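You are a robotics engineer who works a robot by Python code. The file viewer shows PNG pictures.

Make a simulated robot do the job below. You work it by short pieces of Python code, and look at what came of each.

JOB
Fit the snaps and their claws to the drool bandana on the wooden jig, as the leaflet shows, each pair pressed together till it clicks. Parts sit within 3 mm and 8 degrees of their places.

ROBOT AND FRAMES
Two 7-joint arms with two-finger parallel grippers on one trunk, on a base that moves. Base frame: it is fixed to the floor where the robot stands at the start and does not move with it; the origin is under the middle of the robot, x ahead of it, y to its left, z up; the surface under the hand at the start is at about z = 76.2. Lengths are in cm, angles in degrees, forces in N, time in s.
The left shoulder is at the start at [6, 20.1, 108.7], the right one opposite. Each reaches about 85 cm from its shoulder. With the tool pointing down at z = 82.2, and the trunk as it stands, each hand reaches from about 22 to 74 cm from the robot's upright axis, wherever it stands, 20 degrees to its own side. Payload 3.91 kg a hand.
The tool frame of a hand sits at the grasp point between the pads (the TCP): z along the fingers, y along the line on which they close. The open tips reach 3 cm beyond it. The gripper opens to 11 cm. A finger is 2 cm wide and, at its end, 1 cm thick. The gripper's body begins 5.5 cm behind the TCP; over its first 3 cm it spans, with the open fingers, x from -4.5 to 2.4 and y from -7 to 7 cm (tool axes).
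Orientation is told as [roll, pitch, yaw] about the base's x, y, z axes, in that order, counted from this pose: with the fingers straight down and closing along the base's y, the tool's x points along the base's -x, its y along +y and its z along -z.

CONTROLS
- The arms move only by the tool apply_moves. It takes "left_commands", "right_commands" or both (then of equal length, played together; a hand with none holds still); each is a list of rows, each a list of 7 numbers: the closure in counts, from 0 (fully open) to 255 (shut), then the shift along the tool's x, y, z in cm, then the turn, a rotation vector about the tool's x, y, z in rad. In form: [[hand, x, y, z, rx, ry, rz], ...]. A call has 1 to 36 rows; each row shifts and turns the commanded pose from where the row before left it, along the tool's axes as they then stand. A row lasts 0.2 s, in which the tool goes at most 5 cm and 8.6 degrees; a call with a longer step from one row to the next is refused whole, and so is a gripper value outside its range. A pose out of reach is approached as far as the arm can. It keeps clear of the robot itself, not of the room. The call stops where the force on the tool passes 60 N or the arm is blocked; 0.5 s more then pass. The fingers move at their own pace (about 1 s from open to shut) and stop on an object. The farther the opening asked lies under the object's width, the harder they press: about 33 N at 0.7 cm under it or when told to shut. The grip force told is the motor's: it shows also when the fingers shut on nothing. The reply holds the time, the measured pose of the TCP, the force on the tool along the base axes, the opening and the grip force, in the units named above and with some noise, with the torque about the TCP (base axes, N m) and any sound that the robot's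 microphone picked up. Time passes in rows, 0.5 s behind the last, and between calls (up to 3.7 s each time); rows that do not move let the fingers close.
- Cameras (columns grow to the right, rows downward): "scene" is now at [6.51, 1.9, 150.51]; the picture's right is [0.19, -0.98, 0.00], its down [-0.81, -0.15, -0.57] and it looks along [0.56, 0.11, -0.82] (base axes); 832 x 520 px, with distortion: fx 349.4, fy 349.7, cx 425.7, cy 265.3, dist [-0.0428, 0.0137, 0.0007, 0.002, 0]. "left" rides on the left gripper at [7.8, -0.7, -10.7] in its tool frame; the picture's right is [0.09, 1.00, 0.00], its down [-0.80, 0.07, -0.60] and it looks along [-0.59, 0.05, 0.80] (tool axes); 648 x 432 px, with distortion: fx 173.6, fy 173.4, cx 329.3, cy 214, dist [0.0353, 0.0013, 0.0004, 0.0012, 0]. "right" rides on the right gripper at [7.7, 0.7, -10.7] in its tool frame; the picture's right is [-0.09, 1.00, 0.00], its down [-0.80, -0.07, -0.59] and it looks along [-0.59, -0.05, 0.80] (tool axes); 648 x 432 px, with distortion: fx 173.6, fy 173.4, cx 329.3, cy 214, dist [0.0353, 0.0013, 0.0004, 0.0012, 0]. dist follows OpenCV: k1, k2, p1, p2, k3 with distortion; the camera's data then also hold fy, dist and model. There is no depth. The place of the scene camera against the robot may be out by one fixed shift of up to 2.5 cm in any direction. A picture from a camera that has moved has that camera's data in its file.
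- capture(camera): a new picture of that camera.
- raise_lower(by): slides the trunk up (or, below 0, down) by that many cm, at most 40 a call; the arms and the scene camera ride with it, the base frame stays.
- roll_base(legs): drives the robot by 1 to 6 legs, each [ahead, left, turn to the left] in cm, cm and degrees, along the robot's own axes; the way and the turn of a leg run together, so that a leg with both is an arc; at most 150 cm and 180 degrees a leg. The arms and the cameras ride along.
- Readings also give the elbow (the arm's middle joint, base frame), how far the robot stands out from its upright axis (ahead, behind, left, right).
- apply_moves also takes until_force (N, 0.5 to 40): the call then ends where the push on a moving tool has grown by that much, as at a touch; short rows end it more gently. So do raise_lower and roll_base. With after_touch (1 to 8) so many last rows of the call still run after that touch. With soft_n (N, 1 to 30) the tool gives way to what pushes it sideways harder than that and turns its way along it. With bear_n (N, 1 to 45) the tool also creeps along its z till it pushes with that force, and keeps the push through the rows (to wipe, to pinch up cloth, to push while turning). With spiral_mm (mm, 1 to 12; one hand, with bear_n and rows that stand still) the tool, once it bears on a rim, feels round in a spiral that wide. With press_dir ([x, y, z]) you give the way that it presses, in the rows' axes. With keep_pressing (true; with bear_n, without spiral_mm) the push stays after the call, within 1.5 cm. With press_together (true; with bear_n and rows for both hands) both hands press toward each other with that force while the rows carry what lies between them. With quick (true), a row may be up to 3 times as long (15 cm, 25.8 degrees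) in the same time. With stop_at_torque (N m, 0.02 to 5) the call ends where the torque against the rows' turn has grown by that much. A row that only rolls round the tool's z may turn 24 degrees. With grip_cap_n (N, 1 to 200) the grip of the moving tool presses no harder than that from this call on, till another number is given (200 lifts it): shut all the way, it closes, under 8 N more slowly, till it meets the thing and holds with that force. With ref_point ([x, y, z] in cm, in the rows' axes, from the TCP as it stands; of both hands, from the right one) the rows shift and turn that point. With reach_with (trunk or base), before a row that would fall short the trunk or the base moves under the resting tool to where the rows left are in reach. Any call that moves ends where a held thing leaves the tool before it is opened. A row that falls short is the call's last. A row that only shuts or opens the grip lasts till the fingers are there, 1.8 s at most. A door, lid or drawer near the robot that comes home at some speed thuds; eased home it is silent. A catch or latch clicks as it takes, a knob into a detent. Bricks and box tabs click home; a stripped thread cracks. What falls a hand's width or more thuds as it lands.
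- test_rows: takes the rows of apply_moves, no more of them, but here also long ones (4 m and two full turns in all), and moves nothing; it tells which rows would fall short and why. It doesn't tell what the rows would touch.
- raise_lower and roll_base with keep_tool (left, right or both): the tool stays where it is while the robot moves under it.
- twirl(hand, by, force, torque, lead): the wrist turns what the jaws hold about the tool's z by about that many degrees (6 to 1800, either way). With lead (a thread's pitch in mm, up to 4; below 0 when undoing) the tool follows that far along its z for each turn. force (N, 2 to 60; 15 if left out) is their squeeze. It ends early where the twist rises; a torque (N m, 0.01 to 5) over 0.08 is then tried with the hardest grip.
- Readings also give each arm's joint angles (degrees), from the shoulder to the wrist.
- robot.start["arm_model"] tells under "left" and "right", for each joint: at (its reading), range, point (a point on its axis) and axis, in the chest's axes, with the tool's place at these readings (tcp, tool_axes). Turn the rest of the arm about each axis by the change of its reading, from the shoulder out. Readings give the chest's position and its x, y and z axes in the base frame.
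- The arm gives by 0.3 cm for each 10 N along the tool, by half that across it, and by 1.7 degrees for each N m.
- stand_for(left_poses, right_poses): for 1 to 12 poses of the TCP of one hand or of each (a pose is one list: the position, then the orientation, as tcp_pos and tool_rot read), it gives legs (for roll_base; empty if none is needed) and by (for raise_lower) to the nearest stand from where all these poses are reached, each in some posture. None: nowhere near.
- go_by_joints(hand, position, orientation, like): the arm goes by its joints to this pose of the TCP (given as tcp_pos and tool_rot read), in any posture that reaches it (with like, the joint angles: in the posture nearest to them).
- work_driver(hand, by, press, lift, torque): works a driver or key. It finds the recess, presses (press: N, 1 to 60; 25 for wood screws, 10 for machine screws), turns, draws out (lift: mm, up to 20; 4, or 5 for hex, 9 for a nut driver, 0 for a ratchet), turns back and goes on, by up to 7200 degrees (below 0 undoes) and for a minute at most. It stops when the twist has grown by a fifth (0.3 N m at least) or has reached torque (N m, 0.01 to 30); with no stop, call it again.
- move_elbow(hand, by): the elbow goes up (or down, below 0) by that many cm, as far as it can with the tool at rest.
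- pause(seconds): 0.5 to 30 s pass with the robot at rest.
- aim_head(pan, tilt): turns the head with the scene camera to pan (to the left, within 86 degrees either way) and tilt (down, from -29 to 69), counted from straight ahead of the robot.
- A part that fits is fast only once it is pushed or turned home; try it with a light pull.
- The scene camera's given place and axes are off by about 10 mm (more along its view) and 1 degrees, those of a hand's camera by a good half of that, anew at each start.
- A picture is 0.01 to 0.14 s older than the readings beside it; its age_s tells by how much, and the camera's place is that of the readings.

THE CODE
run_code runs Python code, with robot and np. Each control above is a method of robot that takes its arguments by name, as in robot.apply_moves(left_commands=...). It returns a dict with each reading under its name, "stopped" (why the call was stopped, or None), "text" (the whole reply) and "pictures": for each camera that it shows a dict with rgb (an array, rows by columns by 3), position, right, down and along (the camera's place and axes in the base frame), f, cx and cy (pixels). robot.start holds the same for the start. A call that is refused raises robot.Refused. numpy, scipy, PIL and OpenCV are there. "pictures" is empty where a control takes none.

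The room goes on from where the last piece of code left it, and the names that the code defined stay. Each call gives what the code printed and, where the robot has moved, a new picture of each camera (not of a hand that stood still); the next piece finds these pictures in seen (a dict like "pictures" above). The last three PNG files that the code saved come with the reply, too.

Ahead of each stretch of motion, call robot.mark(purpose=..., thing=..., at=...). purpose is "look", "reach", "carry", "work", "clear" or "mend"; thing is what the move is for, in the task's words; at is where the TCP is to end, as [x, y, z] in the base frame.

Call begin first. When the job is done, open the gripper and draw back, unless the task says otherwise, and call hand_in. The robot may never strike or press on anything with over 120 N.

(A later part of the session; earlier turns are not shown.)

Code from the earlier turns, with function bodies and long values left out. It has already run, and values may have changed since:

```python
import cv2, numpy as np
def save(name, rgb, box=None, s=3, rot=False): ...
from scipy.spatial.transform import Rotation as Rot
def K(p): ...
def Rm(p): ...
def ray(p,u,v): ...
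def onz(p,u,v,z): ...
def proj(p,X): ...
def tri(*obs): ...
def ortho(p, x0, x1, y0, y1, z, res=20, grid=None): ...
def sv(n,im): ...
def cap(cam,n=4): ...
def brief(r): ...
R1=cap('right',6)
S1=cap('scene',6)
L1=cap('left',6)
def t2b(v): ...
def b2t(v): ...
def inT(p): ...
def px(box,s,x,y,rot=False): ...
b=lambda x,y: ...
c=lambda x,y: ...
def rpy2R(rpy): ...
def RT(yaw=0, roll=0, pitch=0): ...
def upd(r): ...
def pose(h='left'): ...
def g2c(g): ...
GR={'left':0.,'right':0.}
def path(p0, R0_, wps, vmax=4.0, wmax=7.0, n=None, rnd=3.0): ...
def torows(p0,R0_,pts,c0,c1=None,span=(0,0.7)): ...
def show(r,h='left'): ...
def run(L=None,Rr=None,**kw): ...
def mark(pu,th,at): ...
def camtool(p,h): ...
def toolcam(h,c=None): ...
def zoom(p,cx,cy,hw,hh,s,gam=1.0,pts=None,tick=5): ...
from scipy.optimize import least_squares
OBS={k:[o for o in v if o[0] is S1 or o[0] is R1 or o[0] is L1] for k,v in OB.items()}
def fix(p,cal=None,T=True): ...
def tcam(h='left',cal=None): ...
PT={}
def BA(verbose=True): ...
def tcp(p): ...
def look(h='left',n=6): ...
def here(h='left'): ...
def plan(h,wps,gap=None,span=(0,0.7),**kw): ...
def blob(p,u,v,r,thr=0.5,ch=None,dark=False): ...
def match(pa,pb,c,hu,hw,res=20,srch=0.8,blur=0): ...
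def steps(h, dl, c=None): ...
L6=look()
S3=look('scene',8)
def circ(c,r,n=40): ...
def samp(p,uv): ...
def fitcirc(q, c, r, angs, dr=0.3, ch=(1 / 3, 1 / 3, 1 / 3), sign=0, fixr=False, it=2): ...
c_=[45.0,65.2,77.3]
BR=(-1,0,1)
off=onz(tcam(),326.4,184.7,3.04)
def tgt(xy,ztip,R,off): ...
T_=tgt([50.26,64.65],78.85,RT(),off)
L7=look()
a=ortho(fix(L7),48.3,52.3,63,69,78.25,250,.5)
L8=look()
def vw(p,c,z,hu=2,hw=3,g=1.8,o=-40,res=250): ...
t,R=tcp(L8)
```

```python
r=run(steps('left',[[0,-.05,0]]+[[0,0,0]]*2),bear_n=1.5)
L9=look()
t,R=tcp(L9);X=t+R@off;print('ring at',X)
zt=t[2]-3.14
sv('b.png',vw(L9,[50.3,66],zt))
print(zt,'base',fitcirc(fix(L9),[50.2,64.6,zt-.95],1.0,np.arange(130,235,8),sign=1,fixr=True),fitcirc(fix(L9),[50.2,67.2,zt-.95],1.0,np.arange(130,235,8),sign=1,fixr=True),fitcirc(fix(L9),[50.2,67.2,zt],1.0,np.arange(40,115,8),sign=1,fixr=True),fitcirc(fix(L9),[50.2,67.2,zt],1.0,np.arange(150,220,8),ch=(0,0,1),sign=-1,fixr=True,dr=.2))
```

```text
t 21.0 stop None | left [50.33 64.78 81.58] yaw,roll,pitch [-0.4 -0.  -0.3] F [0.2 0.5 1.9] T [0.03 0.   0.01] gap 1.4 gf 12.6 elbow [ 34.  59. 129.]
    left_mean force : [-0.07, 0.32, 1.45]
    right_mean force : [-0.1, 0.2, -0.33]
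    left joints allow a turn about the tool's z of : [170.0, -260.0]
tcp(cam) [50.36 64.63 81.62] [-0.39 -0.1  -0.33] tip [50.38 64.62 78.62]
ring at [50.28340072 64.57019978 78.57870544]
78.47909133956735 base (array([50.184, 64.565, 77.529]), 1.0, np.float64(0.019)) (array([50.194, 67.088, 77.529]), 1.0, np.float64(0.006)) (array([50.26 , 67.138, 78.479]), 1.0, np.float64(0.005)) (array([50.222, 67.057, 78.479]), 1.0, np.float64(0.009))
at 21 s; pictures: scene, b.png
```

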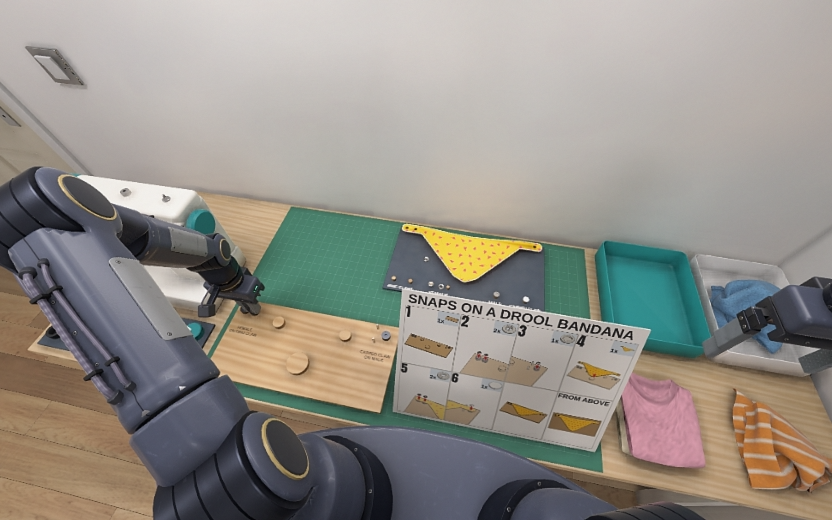

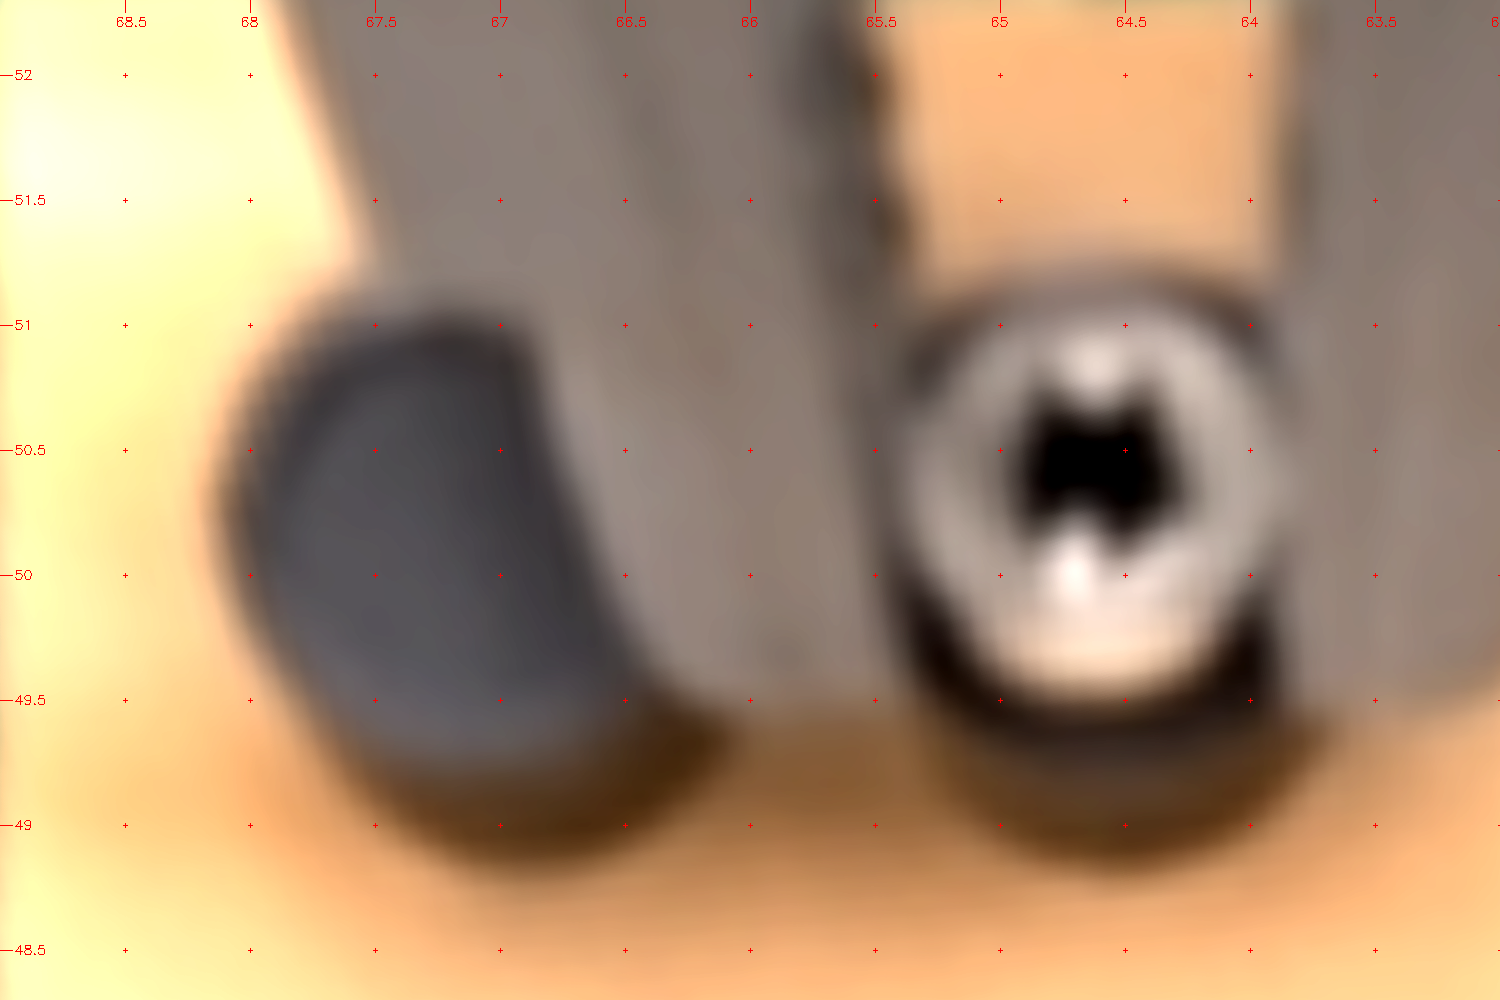

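```python
mark('clear','first ring claw',[50.3,64.6,81.6])
r=run([[g2c(2.2),0,0,0,0,0,0]])
L10=look()
t,R=tcp(L10);zt=t[2]-3.14
sv('b.png',vw(L10,[50.3,65.5],zt))
sv('a.png',np.hstack([zoom(L9,327,183,20,20,18),zoom(L10,327,183,20,20,18)]))
```

```text
t 22.2 stop None | left [50.46 64.59 81.58] yaw,roll,pitch [-0.2  0.1  0.2] F [-1.5 -2.1  3.4] T [-0.05  0.02  0.03] gap 2.49 gf 0.0 elbow [ 35.  59. 129.]
    left_mean force : [-0.42, -0.57, 2.5]
    right_mean force : [0.07, -0.02, 0.05]
    left joints allow a turn about the tool's z of : [170.0, -260.0]
tcp(cam) [50.32 64.6  81.6 ] [-0.31 -0.08  0.16] tip [50.32 64.59 78.6 ]
at 22 s; pictures: scene, left, b.png, a.png
```

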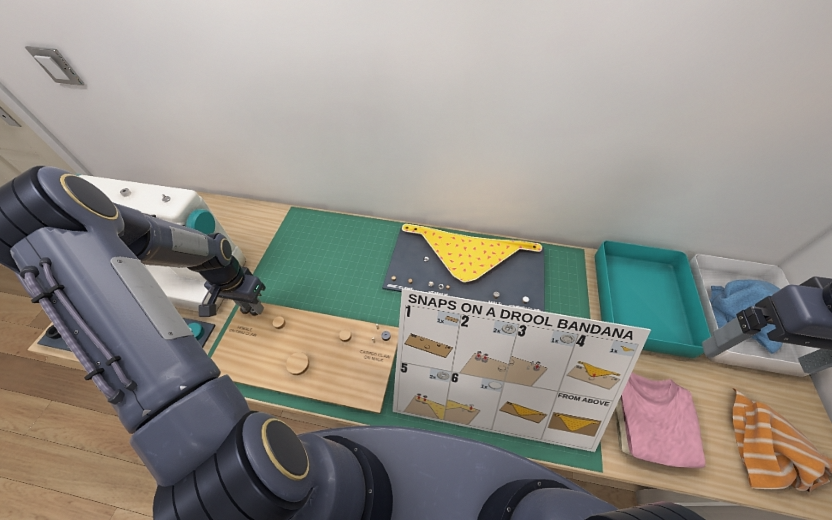

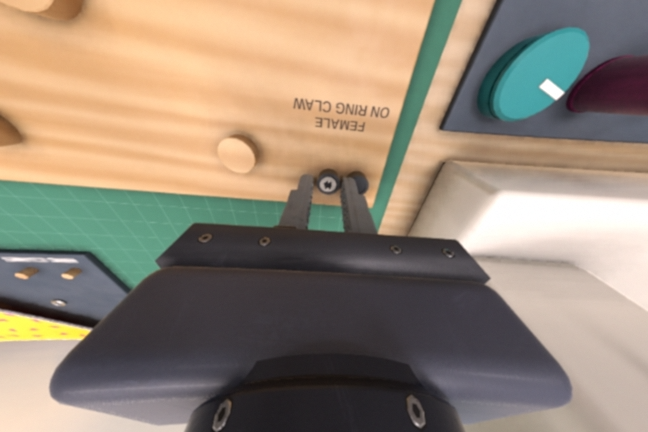

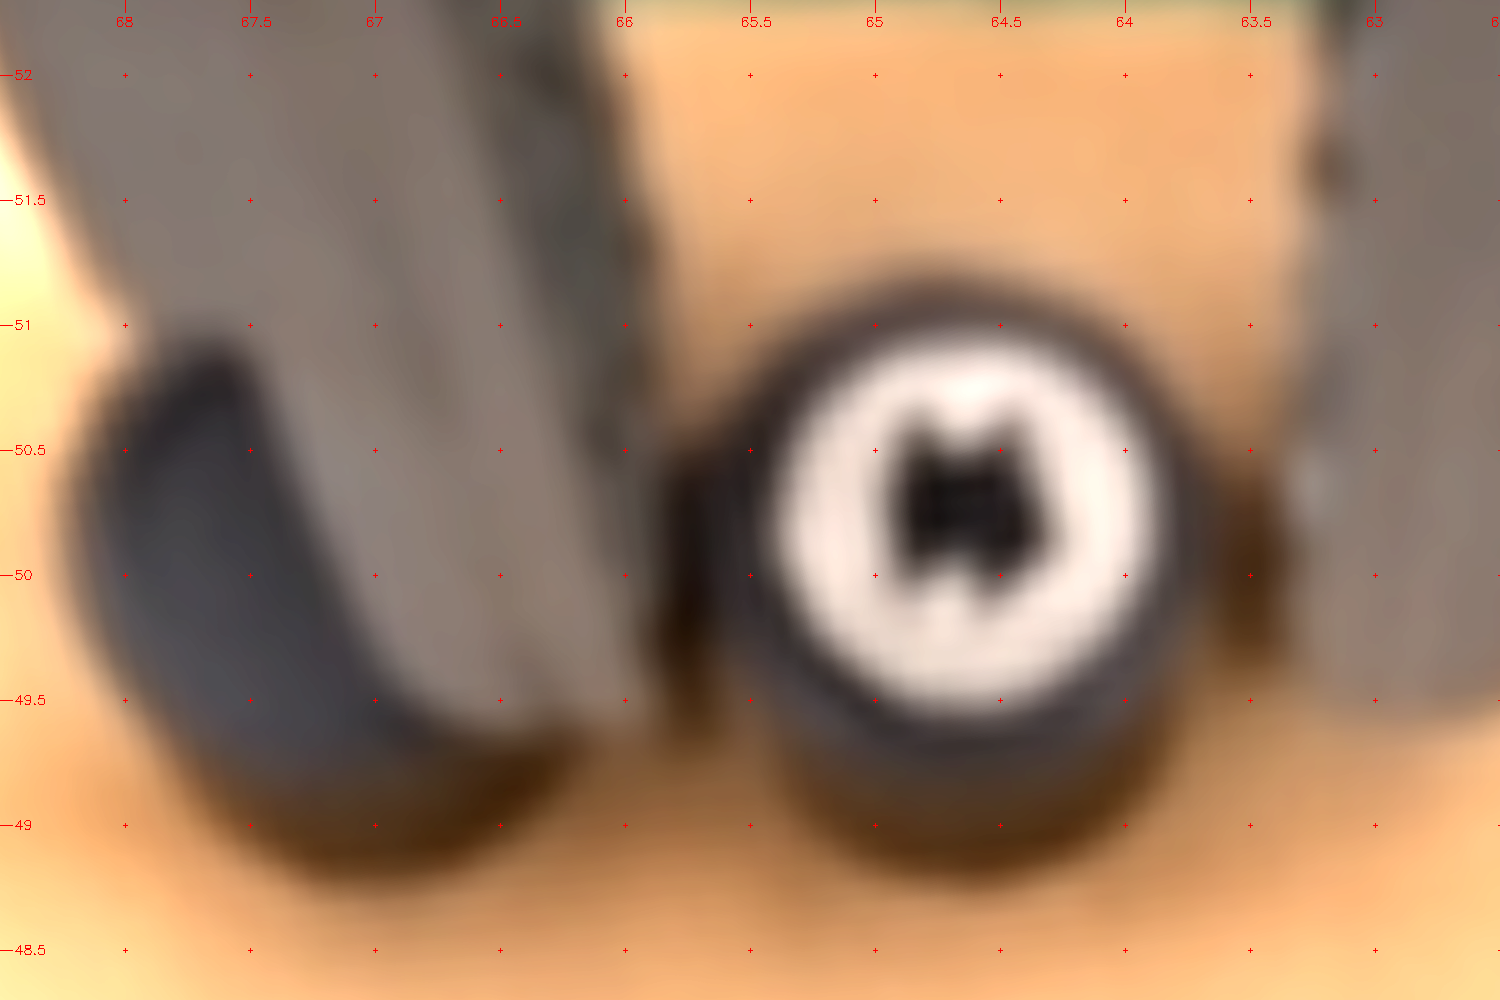

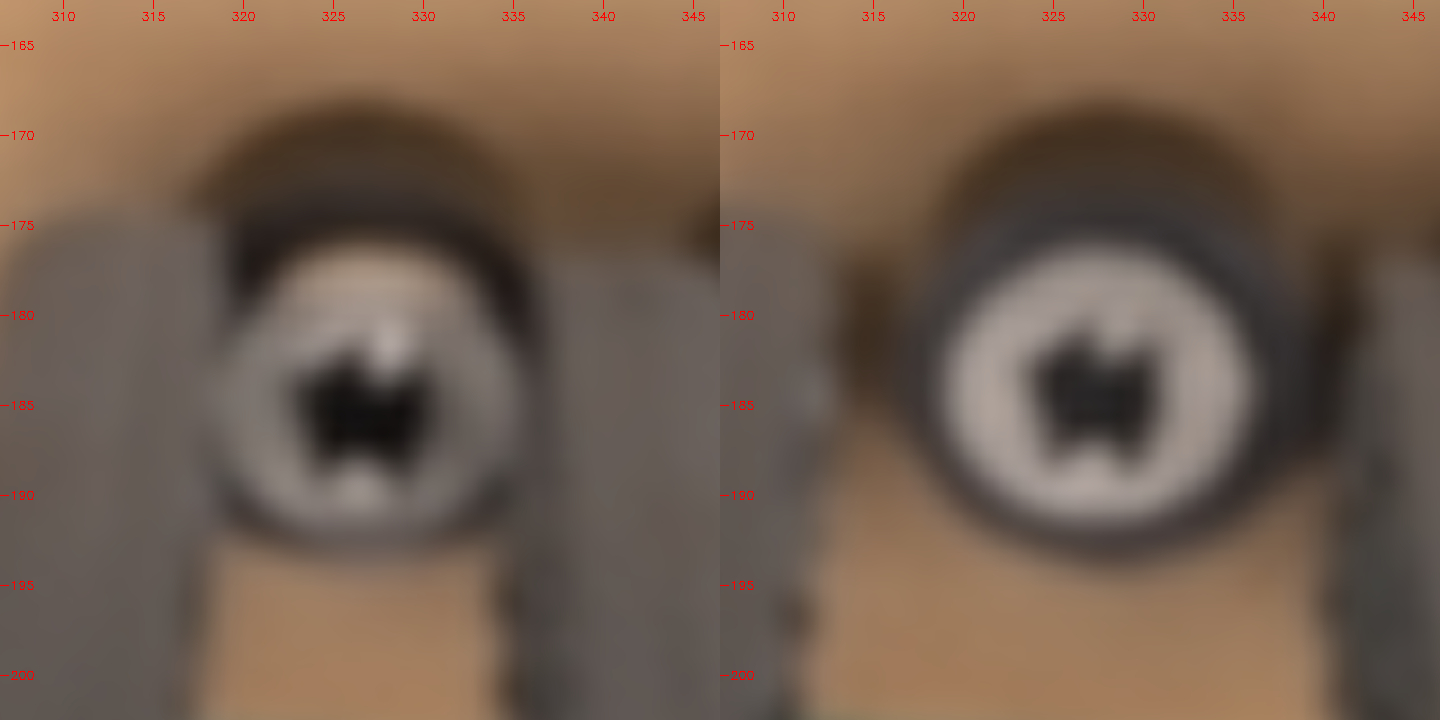

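```python
mark('reach','second ring claw',[66.48,20.05,81.3])
rows=plan('left',[([50.4,64.6,86],RT(4)),([62,38,88],RT(60)),([66.48,20.05,86],RT(90)),([66.48,20.05,81.3],RT(90))],gap=2.3,rnd=5)
print(robot.test_rows(left_commands=rows)['text'])
r=run(rows)
L11=look()
u,v=proj(fix(L11),PT['ringA'])[0];bb=blob(L11,u,v,11);print(u,v,bb,onz(fix(L11),bb[0],bb[1],76.92))
sv('a.png',zoom(L11,335,185,45,35,16,pts=proj(tcam(),[[0,0,3],[0,0,4.4]])))
print(proj(fix(L11),[PT['far'],PT['fem1'],PT['male'],PT['cap']]))
```

```text
every row is in reach
t 26.8 stop None | left [66.58 20.15 81.09] yaw,roll,pitch [90.1  0.1 -0.3] F [-0.7  0.3 -0.2] T [0. 0. 0.] gap 2.19 gf 0.0 elbow [ 46.  25. 126.]
    left joints allow a turn about the tool's z of : [310.0, -90.0]
tcp(cam) [66.78 20.1  81.26] [90.05  0.12 -0.32] tip [66.8  20.11 78.26]
330.3652839118607 179.49382453017196 (np.float64(329.89301652527394), np.float64(180.57368990809474), np.float64(15.75), np.float64(14.625)) [66.5143016  20.20998483 76.92      ]
[[  251.32719724   217.32920069]
 [  328.07628241   207.44814071]
 [  376.51377221  -185.06692434]
 [ 1376.97414439 -8357.45351373]]
at 27 s; pictures: scene, left, a.png
```

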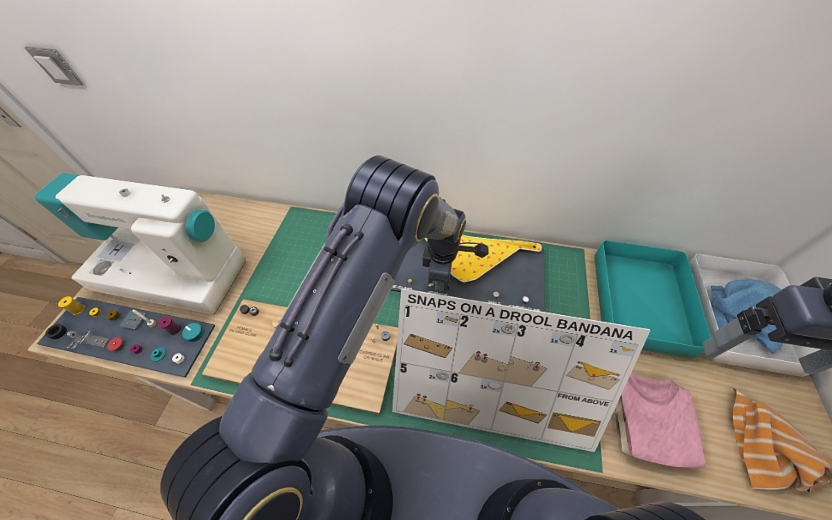

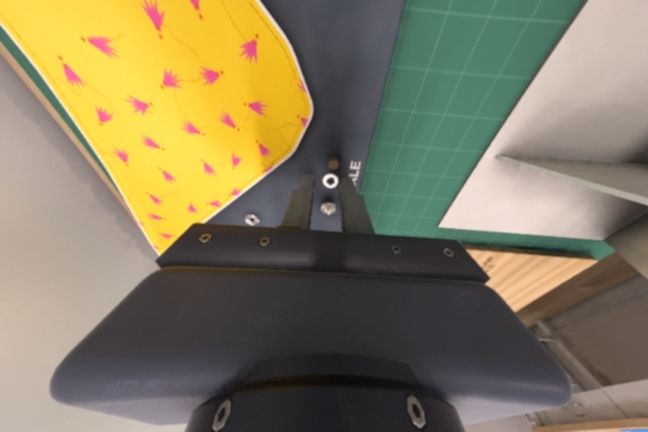

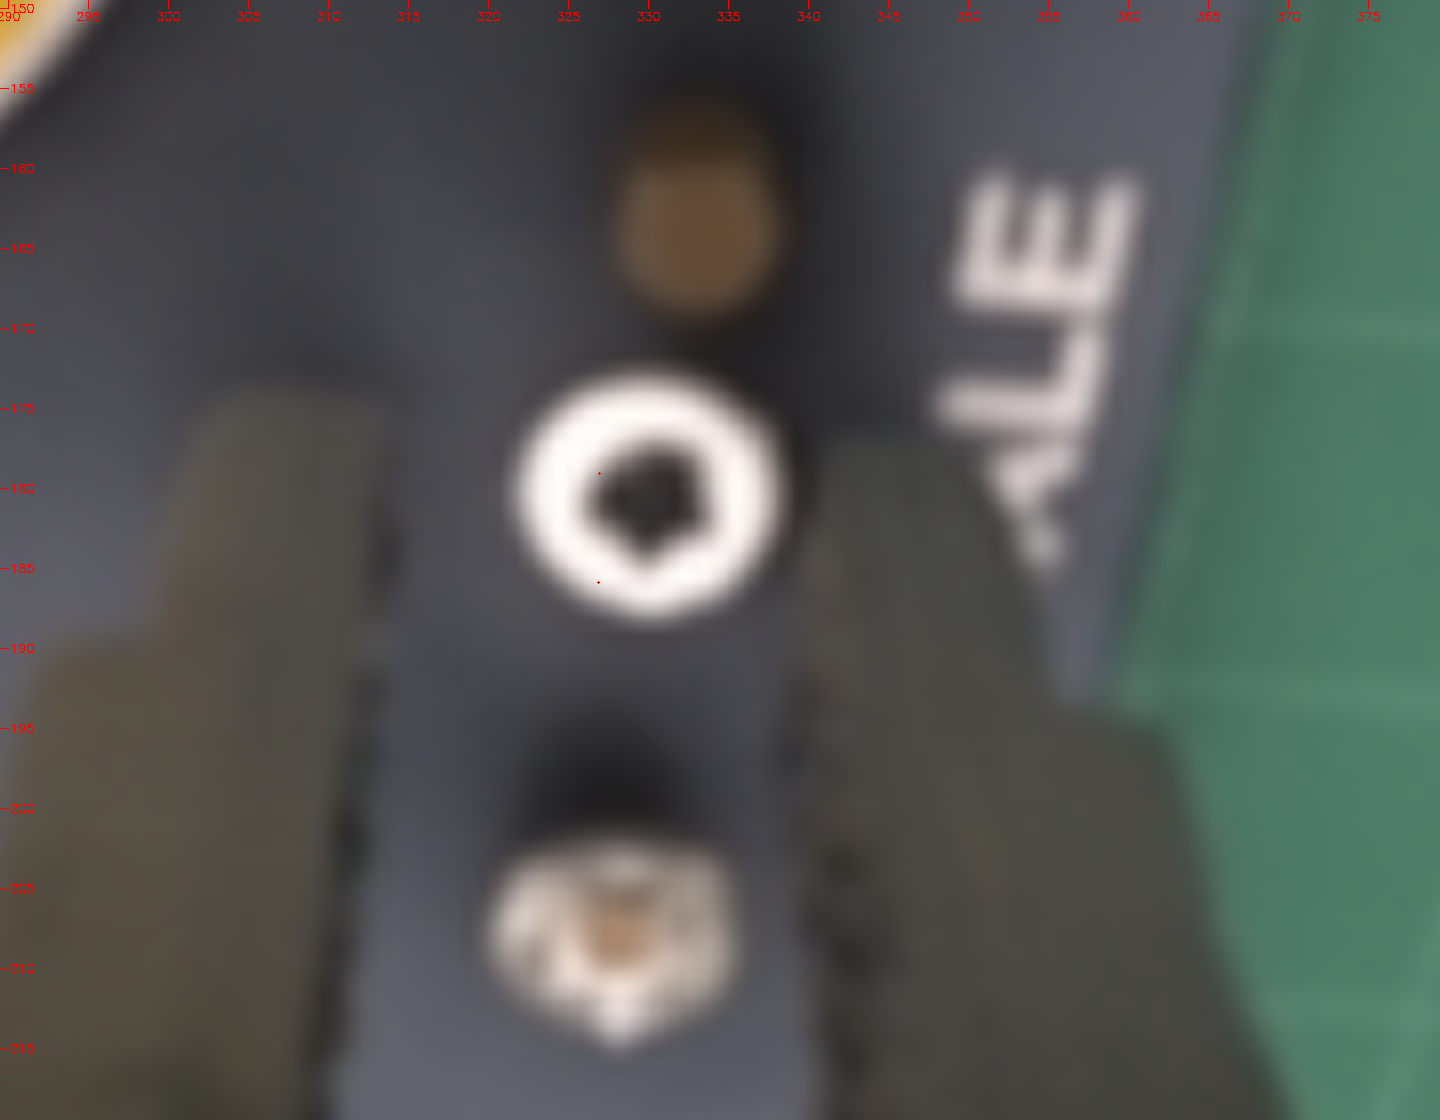

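```python
mark('reach','second ring claw',[66.5,20.2,79.9])
r=run(steps('left',[[-.2,.08,-.3],[-.09,.04,-.4],[0,0,-.3],[0,0,-.15]]+[[0,0,-.07]]*10),until_force=2.5)
L12=look(n=3);bb=blob(L12,327,185.5,11);print(bb)
if pose()[0][2]<80.2 and abs(bb[0]-326.8)<2 and abs(bb[1]-185.5)<2.5:
    r=run([[GR['left'],0,0,0,0,0,0]]*3+[[255,0,0,0,0,0,0]]*2,bear_n=2,grip_cap_n=14)
    L13=look();print(blob(L13,327,186,11))
    sv('a.png',np.hstack([zoom(L12,327,183,20,20,18),zoom(L13,327,183,20,20,18)]))
sv('b.png',np.hstack([zoom(L11,252,219,15,15,24),zoom(L11,328,208,15,15,24)]))
```

```text
t 29.0 stop stopped in row 9 (left hand): the force on the tool changed by as much as was asked; the commanded pose now lies on the row's line, as far along as the tool got | left [66.4  20.24 80.05] yaw,roll,pitch [90.1  0.1 -0.3] F [-0.1 -0.9 -0.3] T [-0.01 -0.02 -0.03] gap 2.19 gf 0.0 elbow [ 47.  25. 125.]
    left joints allow a turn about the tool's z of : [310.0, -90.0]
    stopped in row 9 (left hand) : the force on the tool changed by as much as was asked; the commanded pose now lies on the row's line, as far along as the tool got
tcp(cam) [66.45 20.17 79.99] [89.98  0.08 -0.33] tip [66.47 20.17 76.99]
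(np.float64(326.16292366075015), np.float64(184.59877218697292), np.float64(16.625), np.float64(14.75))
t 30.7 stop None | left [66.38 20.31 80.04] yaw,roll,pitch [89.9  0.3 -0. ] F [-0.1 -0.2  0.5] T [-0.02 -0.01  0.01] gap 1.39 gf 12.3 elbow [ 47.  25. 125.]
    left_mean force : [-0.26, 0.22, 2.02]
    right_mean force : [0.12, -0.09, -0.12]
    left joints allow a turn about the tool's z of : [310.0, -90.0]
tcp(cam) [66.57 20.32 80.08] [89.91  0.14  0.03] tip [66.57 20.33 77.08]
(np.float64(325.21914827223753), np.float64(185.6195555774537), np.float64(15.75), np.float64(14.875))
at 31 s; pictures: scene, left, a.png, b.png
```

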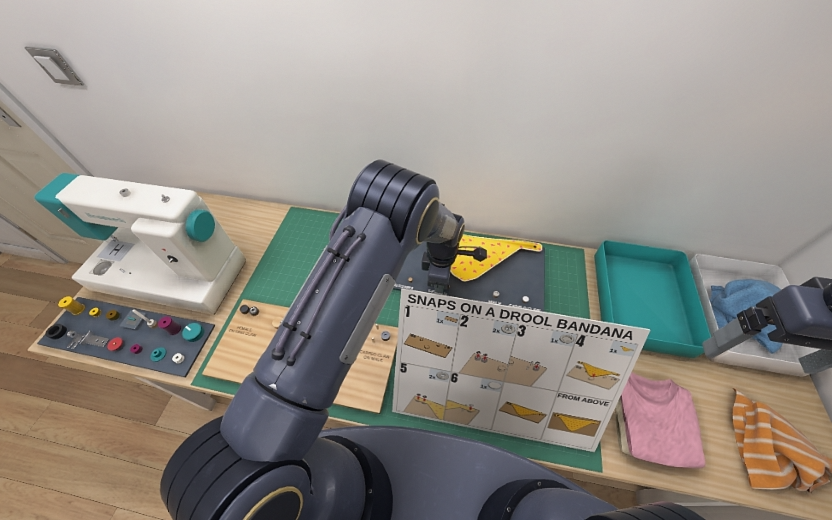

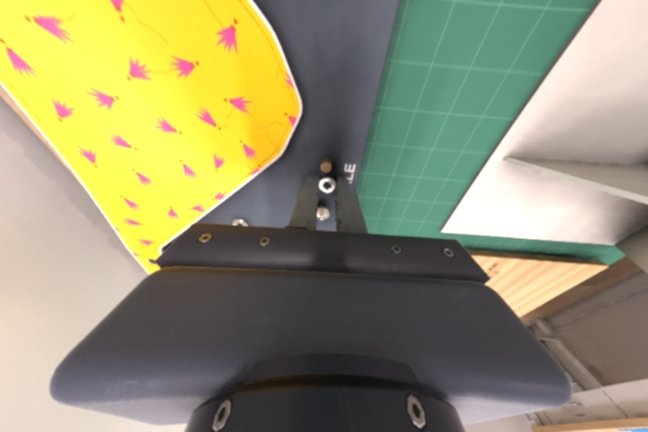

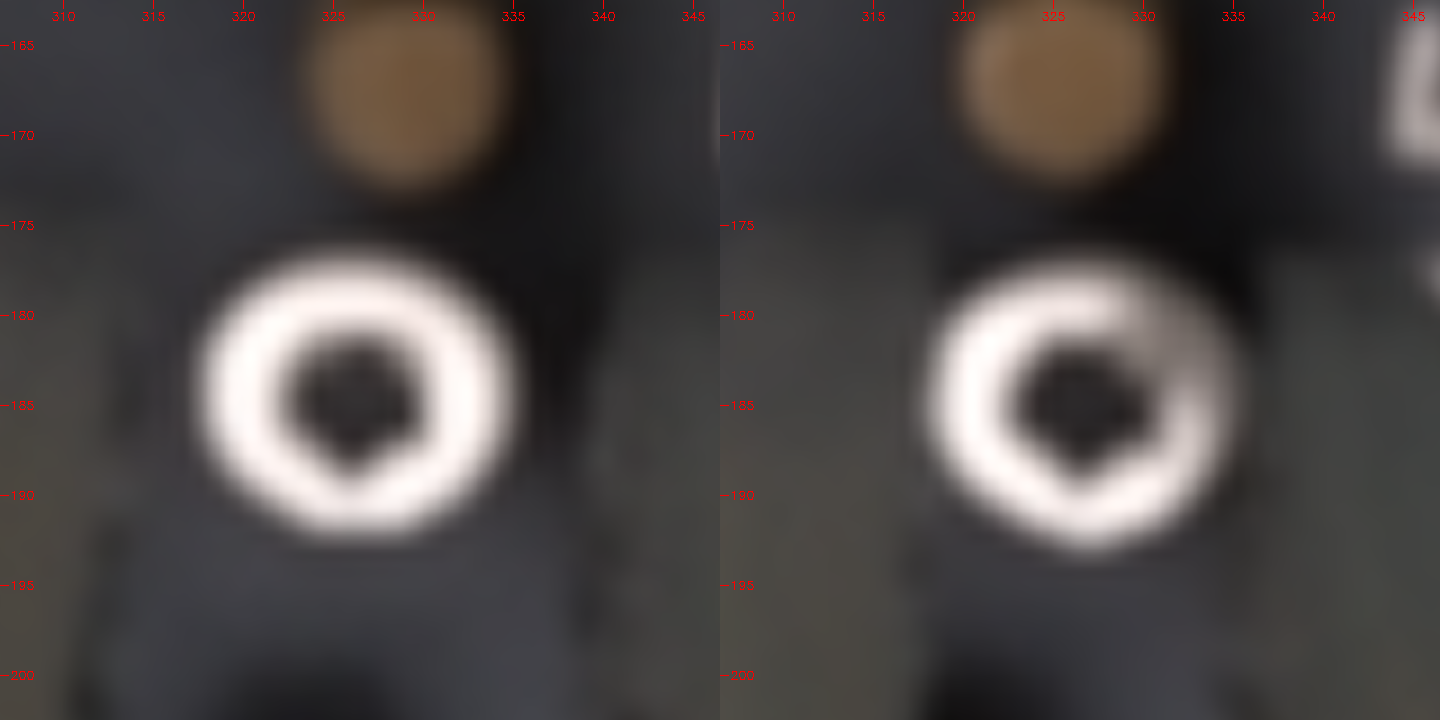

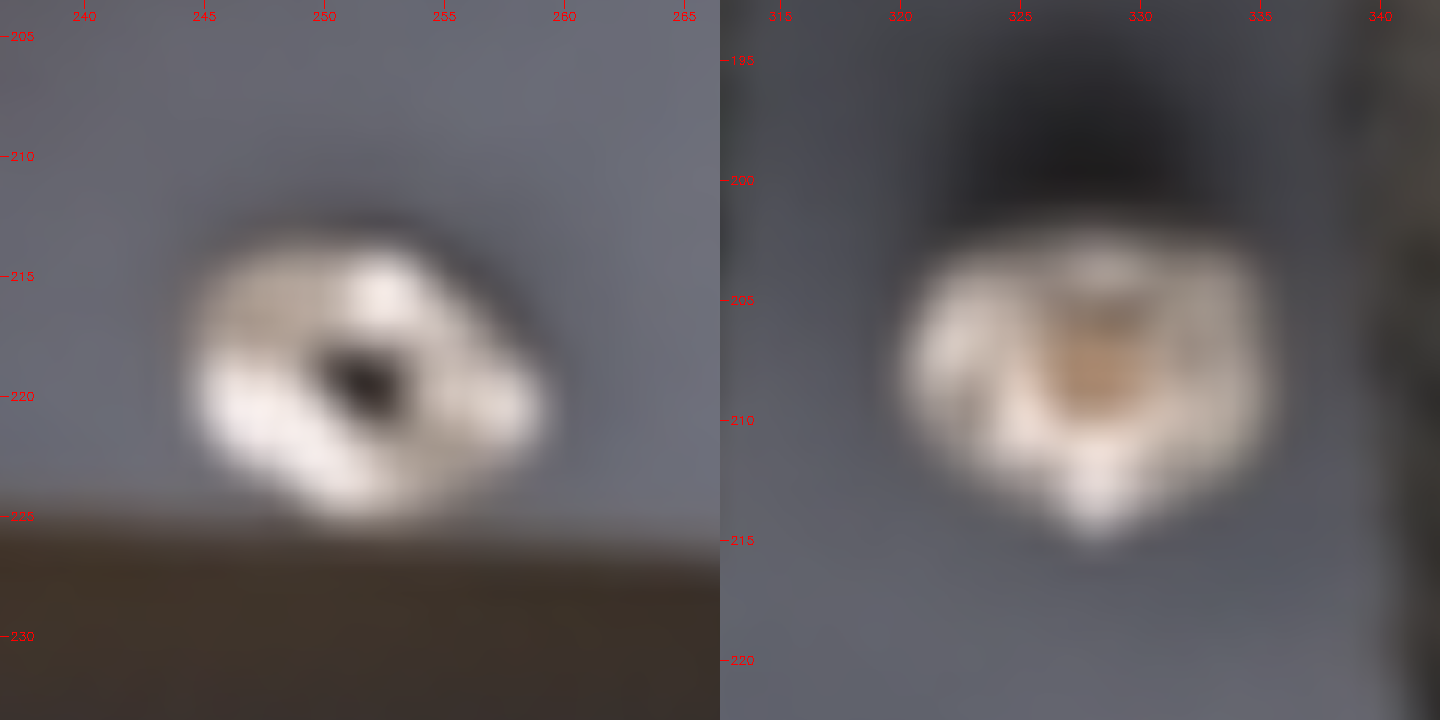

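```python
CMD={'left':RT(90),'right':RT()}
def plan(h,wps,gap=None,span=(0,0.7),k=0.3,**kw):
    p,R=here(h);p=(p+pose(h)[0])/2
    R=CMD[h]@Rot.from_rotvec(k*Rot.from_matrix(CMD[h].T@R).as_rotvec()).as_matrix()
    return torows(p,R,path(p,R,wps,**kw),GR[h],None if gap is None else g2c(gap),span)
def go(wps,h='left',opt={},**kw):
    rows=plan(h,wps,**kw);t=robot.test_rows(**{h+'_commands':rows})['text']
    if 'every row is in reach' not in t: raise RuntimeError(t)
    r=run(**{'L' if h=='left' else 'Rr':rows},**opt);CMD[h]=wps[-1][1] if r['stopped'] is None else here(h)[1];return r
off=onz(tcam(),326.6,184.9,3.04)
T_=tgt([50.22,67.25],79.9,RT(90),off)
mark('carry','second ring claw',T_-[0,0,1.3])
r=go([([66.5,20.3,85],RT(90)),([62,40,87],RT(90)),(T_+[0,0,3.5],RT(90)),(T_,RT(90))],rnd=5)
L14=look()
t,R=tcp(L14);print('ring at',t+R@off)
sv('b.png',vw(L14,[50.3,66.2],78.46))
sv('a.png',zoom(L14,327,175,35,35,16))
```

```text
t 35.3 stop None | left [49.98 67.32 82.75] yaw,roll,pitch [89.9  0.2 -0. ] F [-0.1 -0.6  0.1] T [-0.01 -0.01  0.  ] gap 1.39 gf 12.5 elbow [ 38.  56. 130.]
    left joints allow a turn about the tool's z of : [260.0, -170.0]
tcp(cam) [50.1  67.25 82.76] [89.99  0.1  -0.06] tip [50.1  67.26 79.76]
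ring at [50.13213045 67.18385569 79.71913188]
at 35 s; pictures: scene, left, b.png, a.png
```

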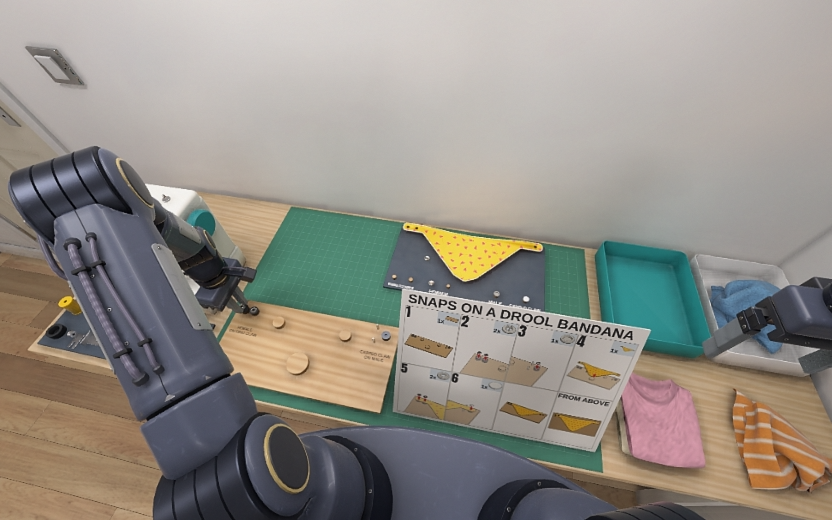

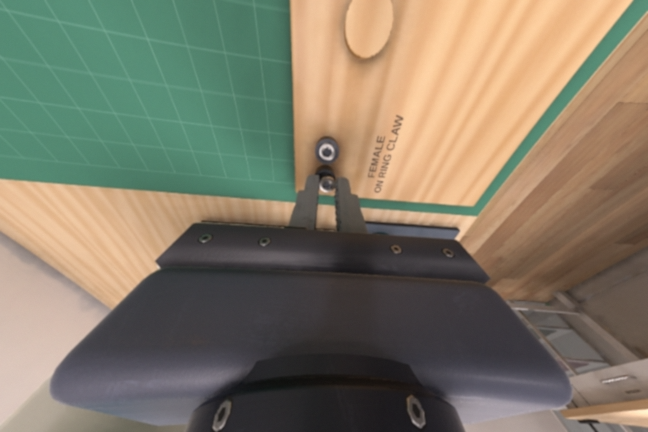

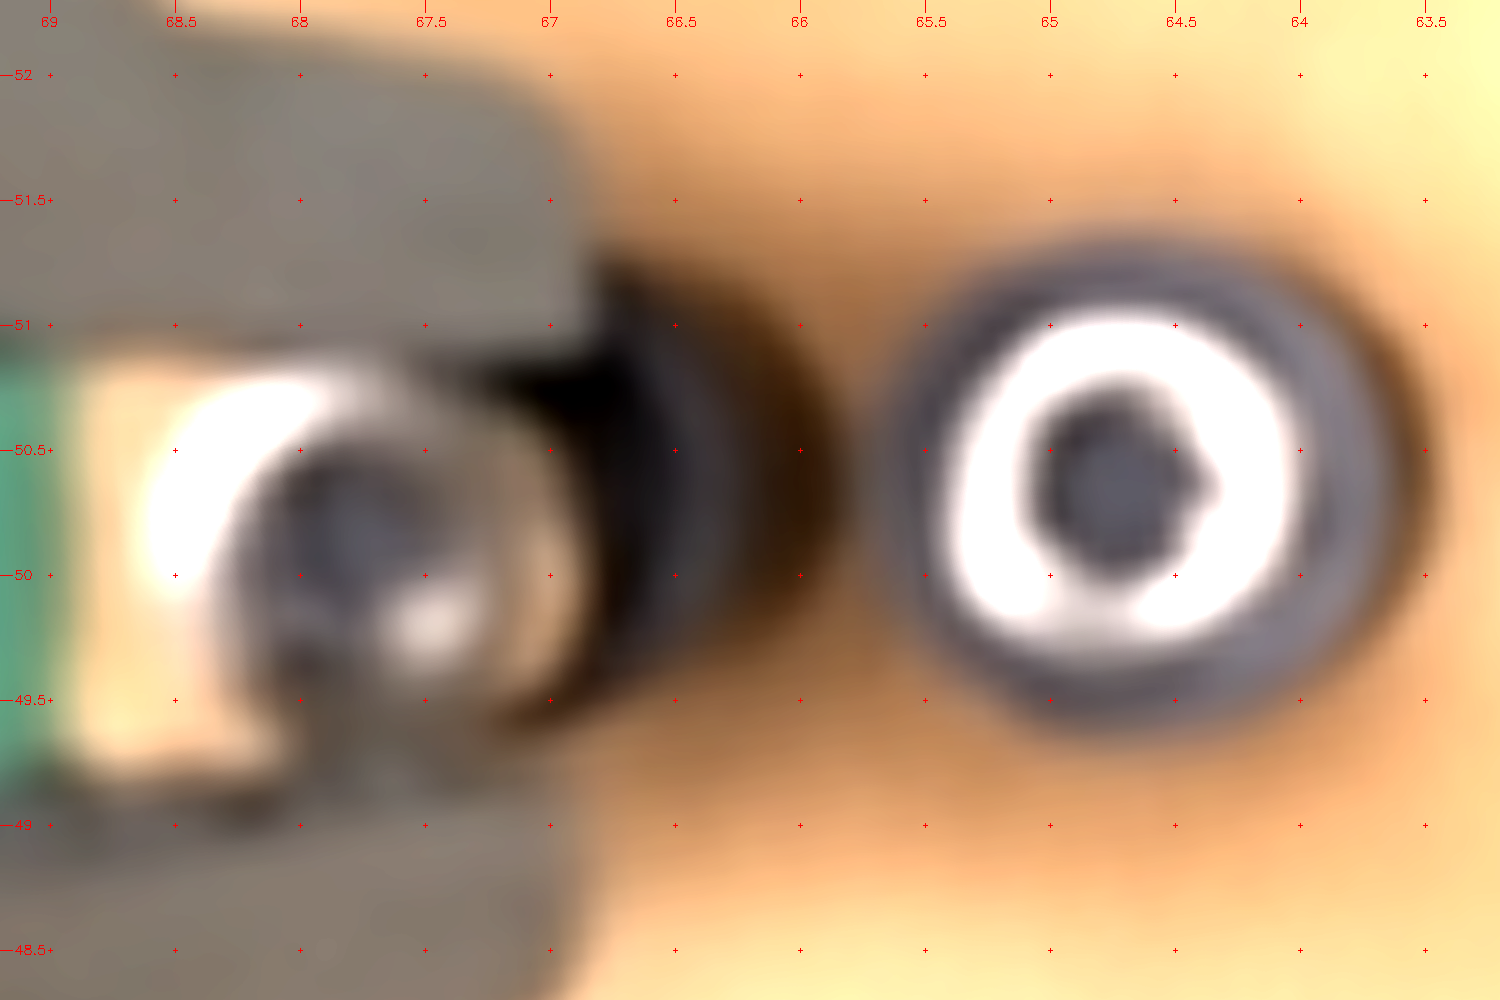

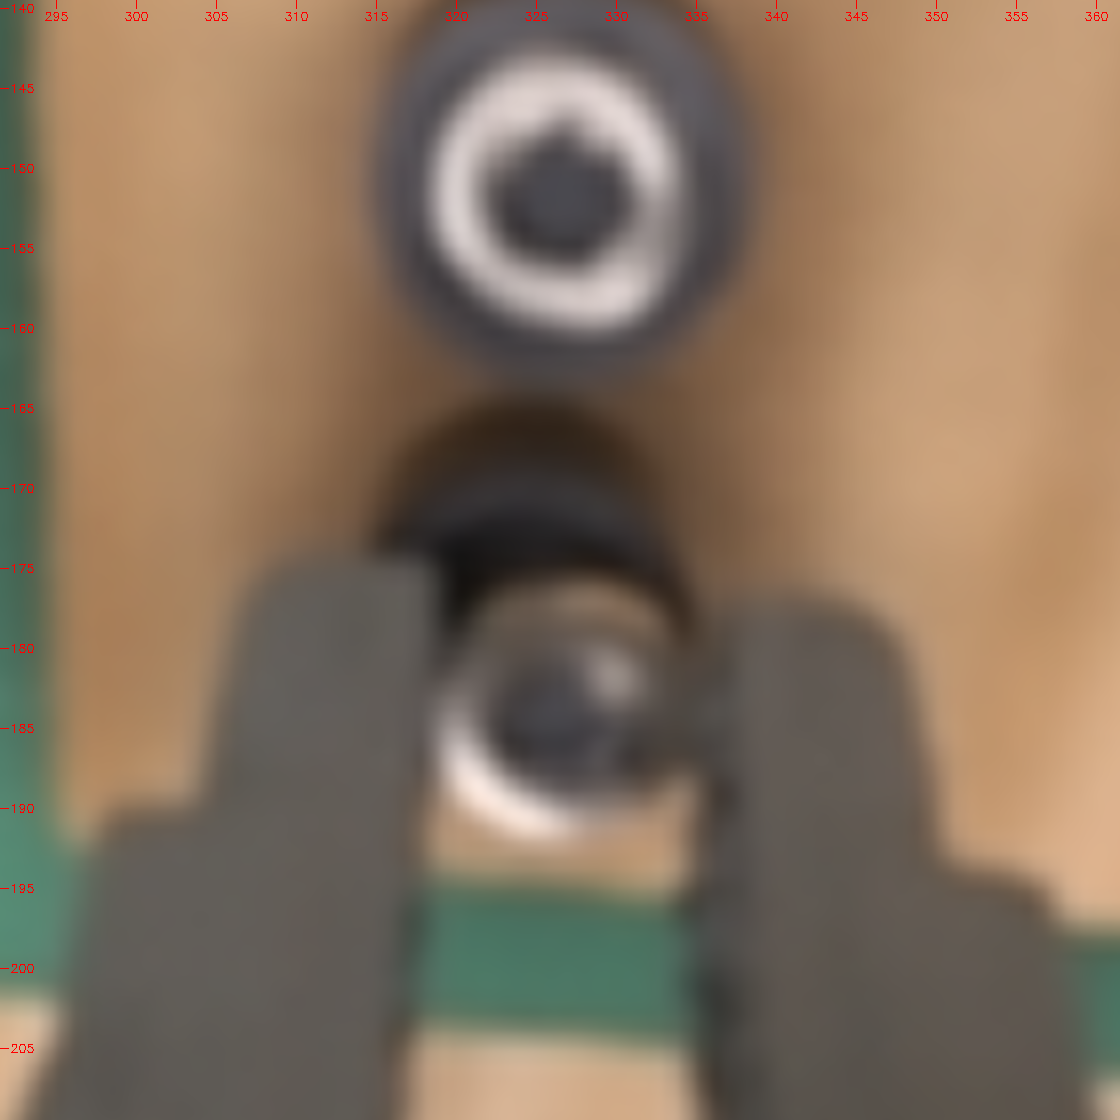

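```python
off=onz(tcam(),326.6,184.3,3.04)
def diefit(p,c,z,angs): return fitcirc(fix(p),[c[0],c[1],z],1.03,angs,ch=BR,sign=-1,dr=.18)
print(diefit(L14,[50.32,64.68],78.46,np.arange(0,360,10)),fitcirc(fix(L14),[50.35,67.25,77.5],1.0,np.arange(225,315,8),sign=1,fixr=True,dr=.15))
r=run(steps('left',[[.15,.08,-.25],[.06,.03,-.3],[0,0,-.25],[0,0,-.12]]+[[0,0,-.06]]*12),until_force=2)
L15=look()
t,R=tcp(L15);print('ring at',t+R@off);zt=t[2]-3.17
sv('b.png',vw(L15,[50.3,66.2],zt))
print(diefit(L15,[50.32,64.68],zt,np.arange(0,360,10)),fitcirc(fix(L15),[50.35,67.25,zt-.95],1.0,np.arange(225,315,8),sign=1,fixr=True,dr=.15))
```

```text
(array([50.353, 64.676, 78.46 ]), np.float64(1.051), np.float64(0.019)) (array([50.371, 67.189, 77.5  ]), 1.0, np.float64(0.012))
t 38.1 stop stopped in row 11 (left hand): the force on the tool changed by as much as was asked; the commanded pose now lies on the row's line, as far along as the tool got | left [50.16 67.36 81.67] yaw,roll,pitch [89.9  0.2  0.1] F [-0.3  0.7 -1.1] T [-0.01 -0.02  0.01] gap 1.39 gf 12.4 elbow [ 38.  56. 128.]
    left joints allow a turn about the tool's z of : [260.0, -160.0]
    stopped in row 11 (left hand) : the force on the tool changed by as much as was asked; the commanded pose now lies on the row's line, as far along as the tool got
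tcp(cam) [50.25 67.4  81.58] [89.92  0.14  0.05] tip [50.25 67.41 78.58]
ring at [50.28502401 67.27504771 78.53531061]
(array([50.332, 64.705, 78.406]), np.float64(1.046), np.float64(0.02)) (array([50.354, 67.249, 77.456]), 1.0, np.float64(0.013))
at 38 s; pictures: scene, left, b.png
```

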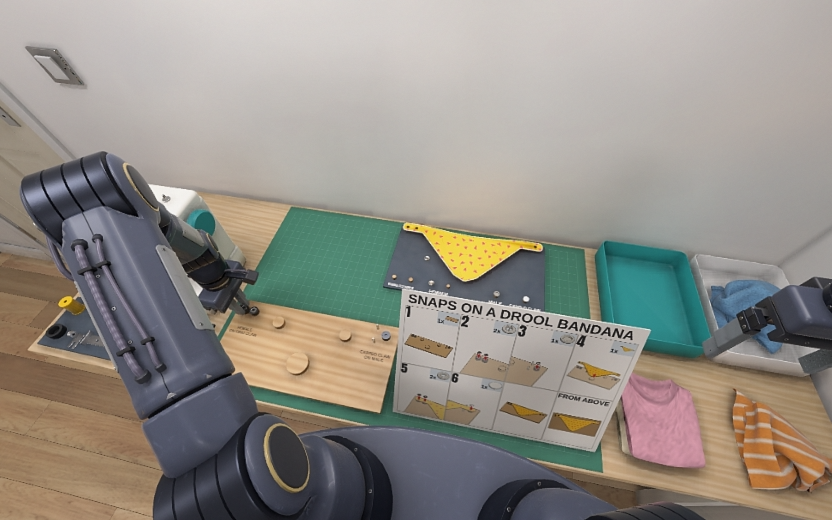

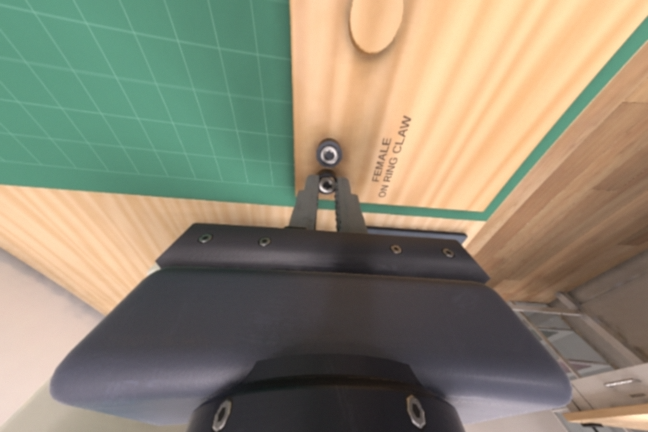

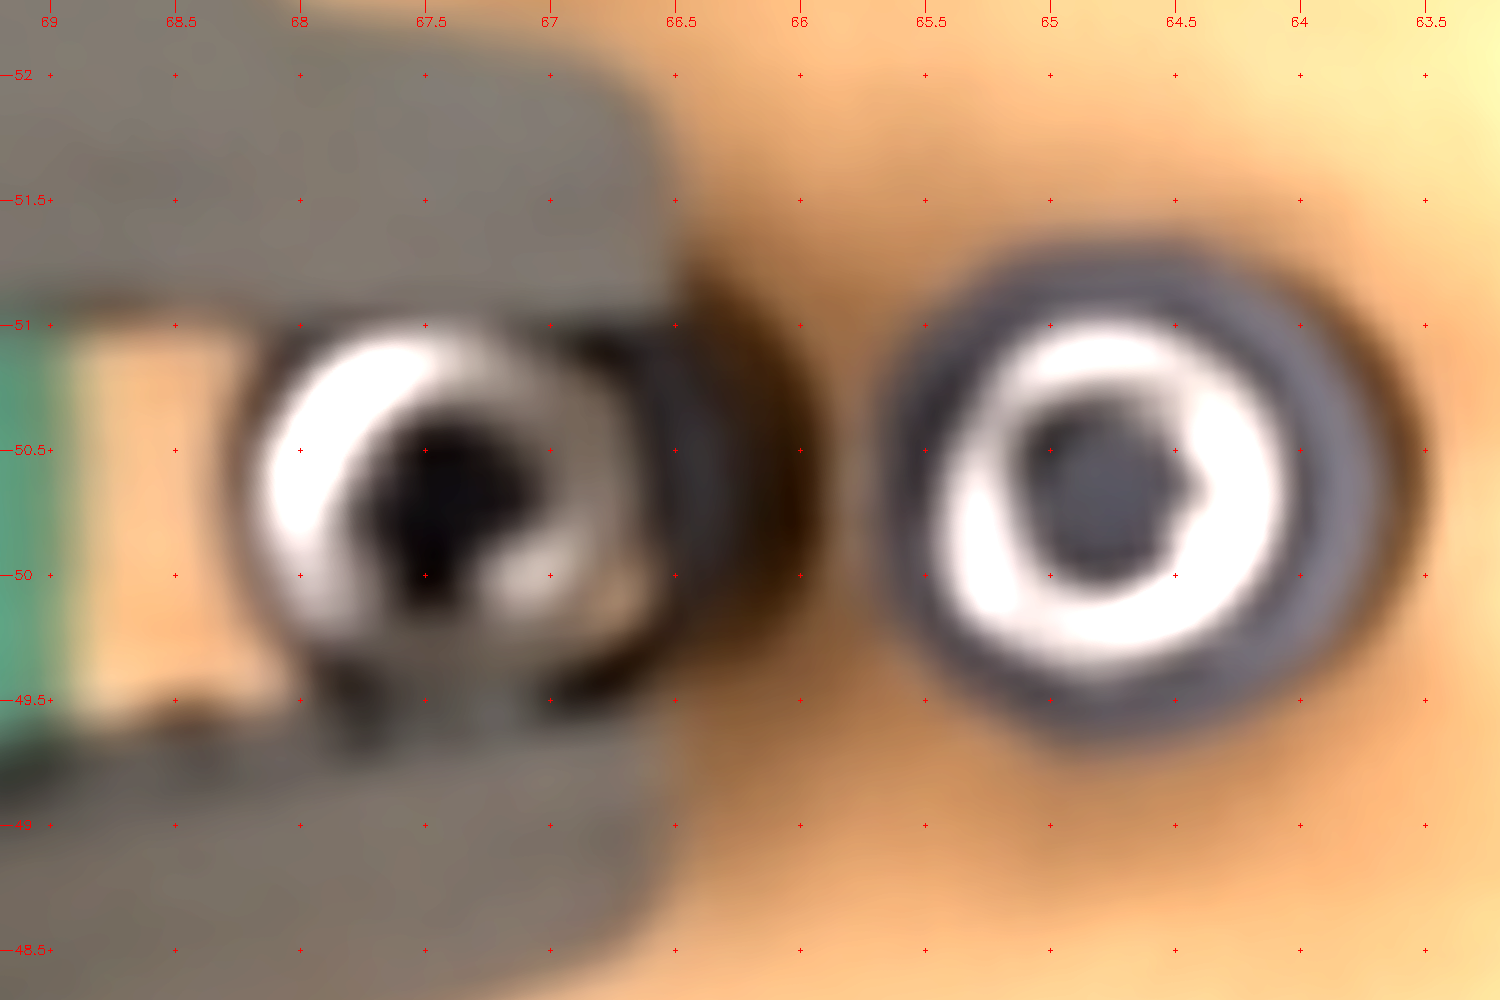

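```python
r=run(steps('left',[[.06,0,0],[0,0,0]])+[[g2c(2.2),0,0,0,0,0,0]])
L16=look()
t,R=tcp(L16);zt=t[2]-3.17
sv('b.png',vw(L16,[50.3,66.2],zt,g=1.3,o=-20))
print(diefit(L16,[50.32,64.68],zt,np.arange(0,360,10)),diefit(L16,[50.32,67.28],zt,np.arange(0,360,10)))
```

```text
t 39.3 stop None | left [50.18 67.32 81.68] yaw,roll,pitch [90.   0.2 -0.3] F [ 0.8 -0.5  0.3] T [-0.03  0.02  0.  ] gap 2.41 gf 0.0 elbow [ 38.  56. 129.]
    left_mean force : [-0.19, -0.02, 0.36]
    right_mean force : [0.1, 0.14, 0.09]
    left joints allow a turn about the tool's z of : [260.0, -160.0]
tcp(cam) [50.24 67.28 81.68] [89.97  0.16 -0.33] tip [50.26 67.29 78.68]
(array([50.308, 64.633, 78.513]), np.float64(1.046), np.float64(0.014)) (array([50.316, 67.176, 78.513]), np.float64(1.051), np.float64(0.032))
at 39 s; pictures: scene, left, b.png
```

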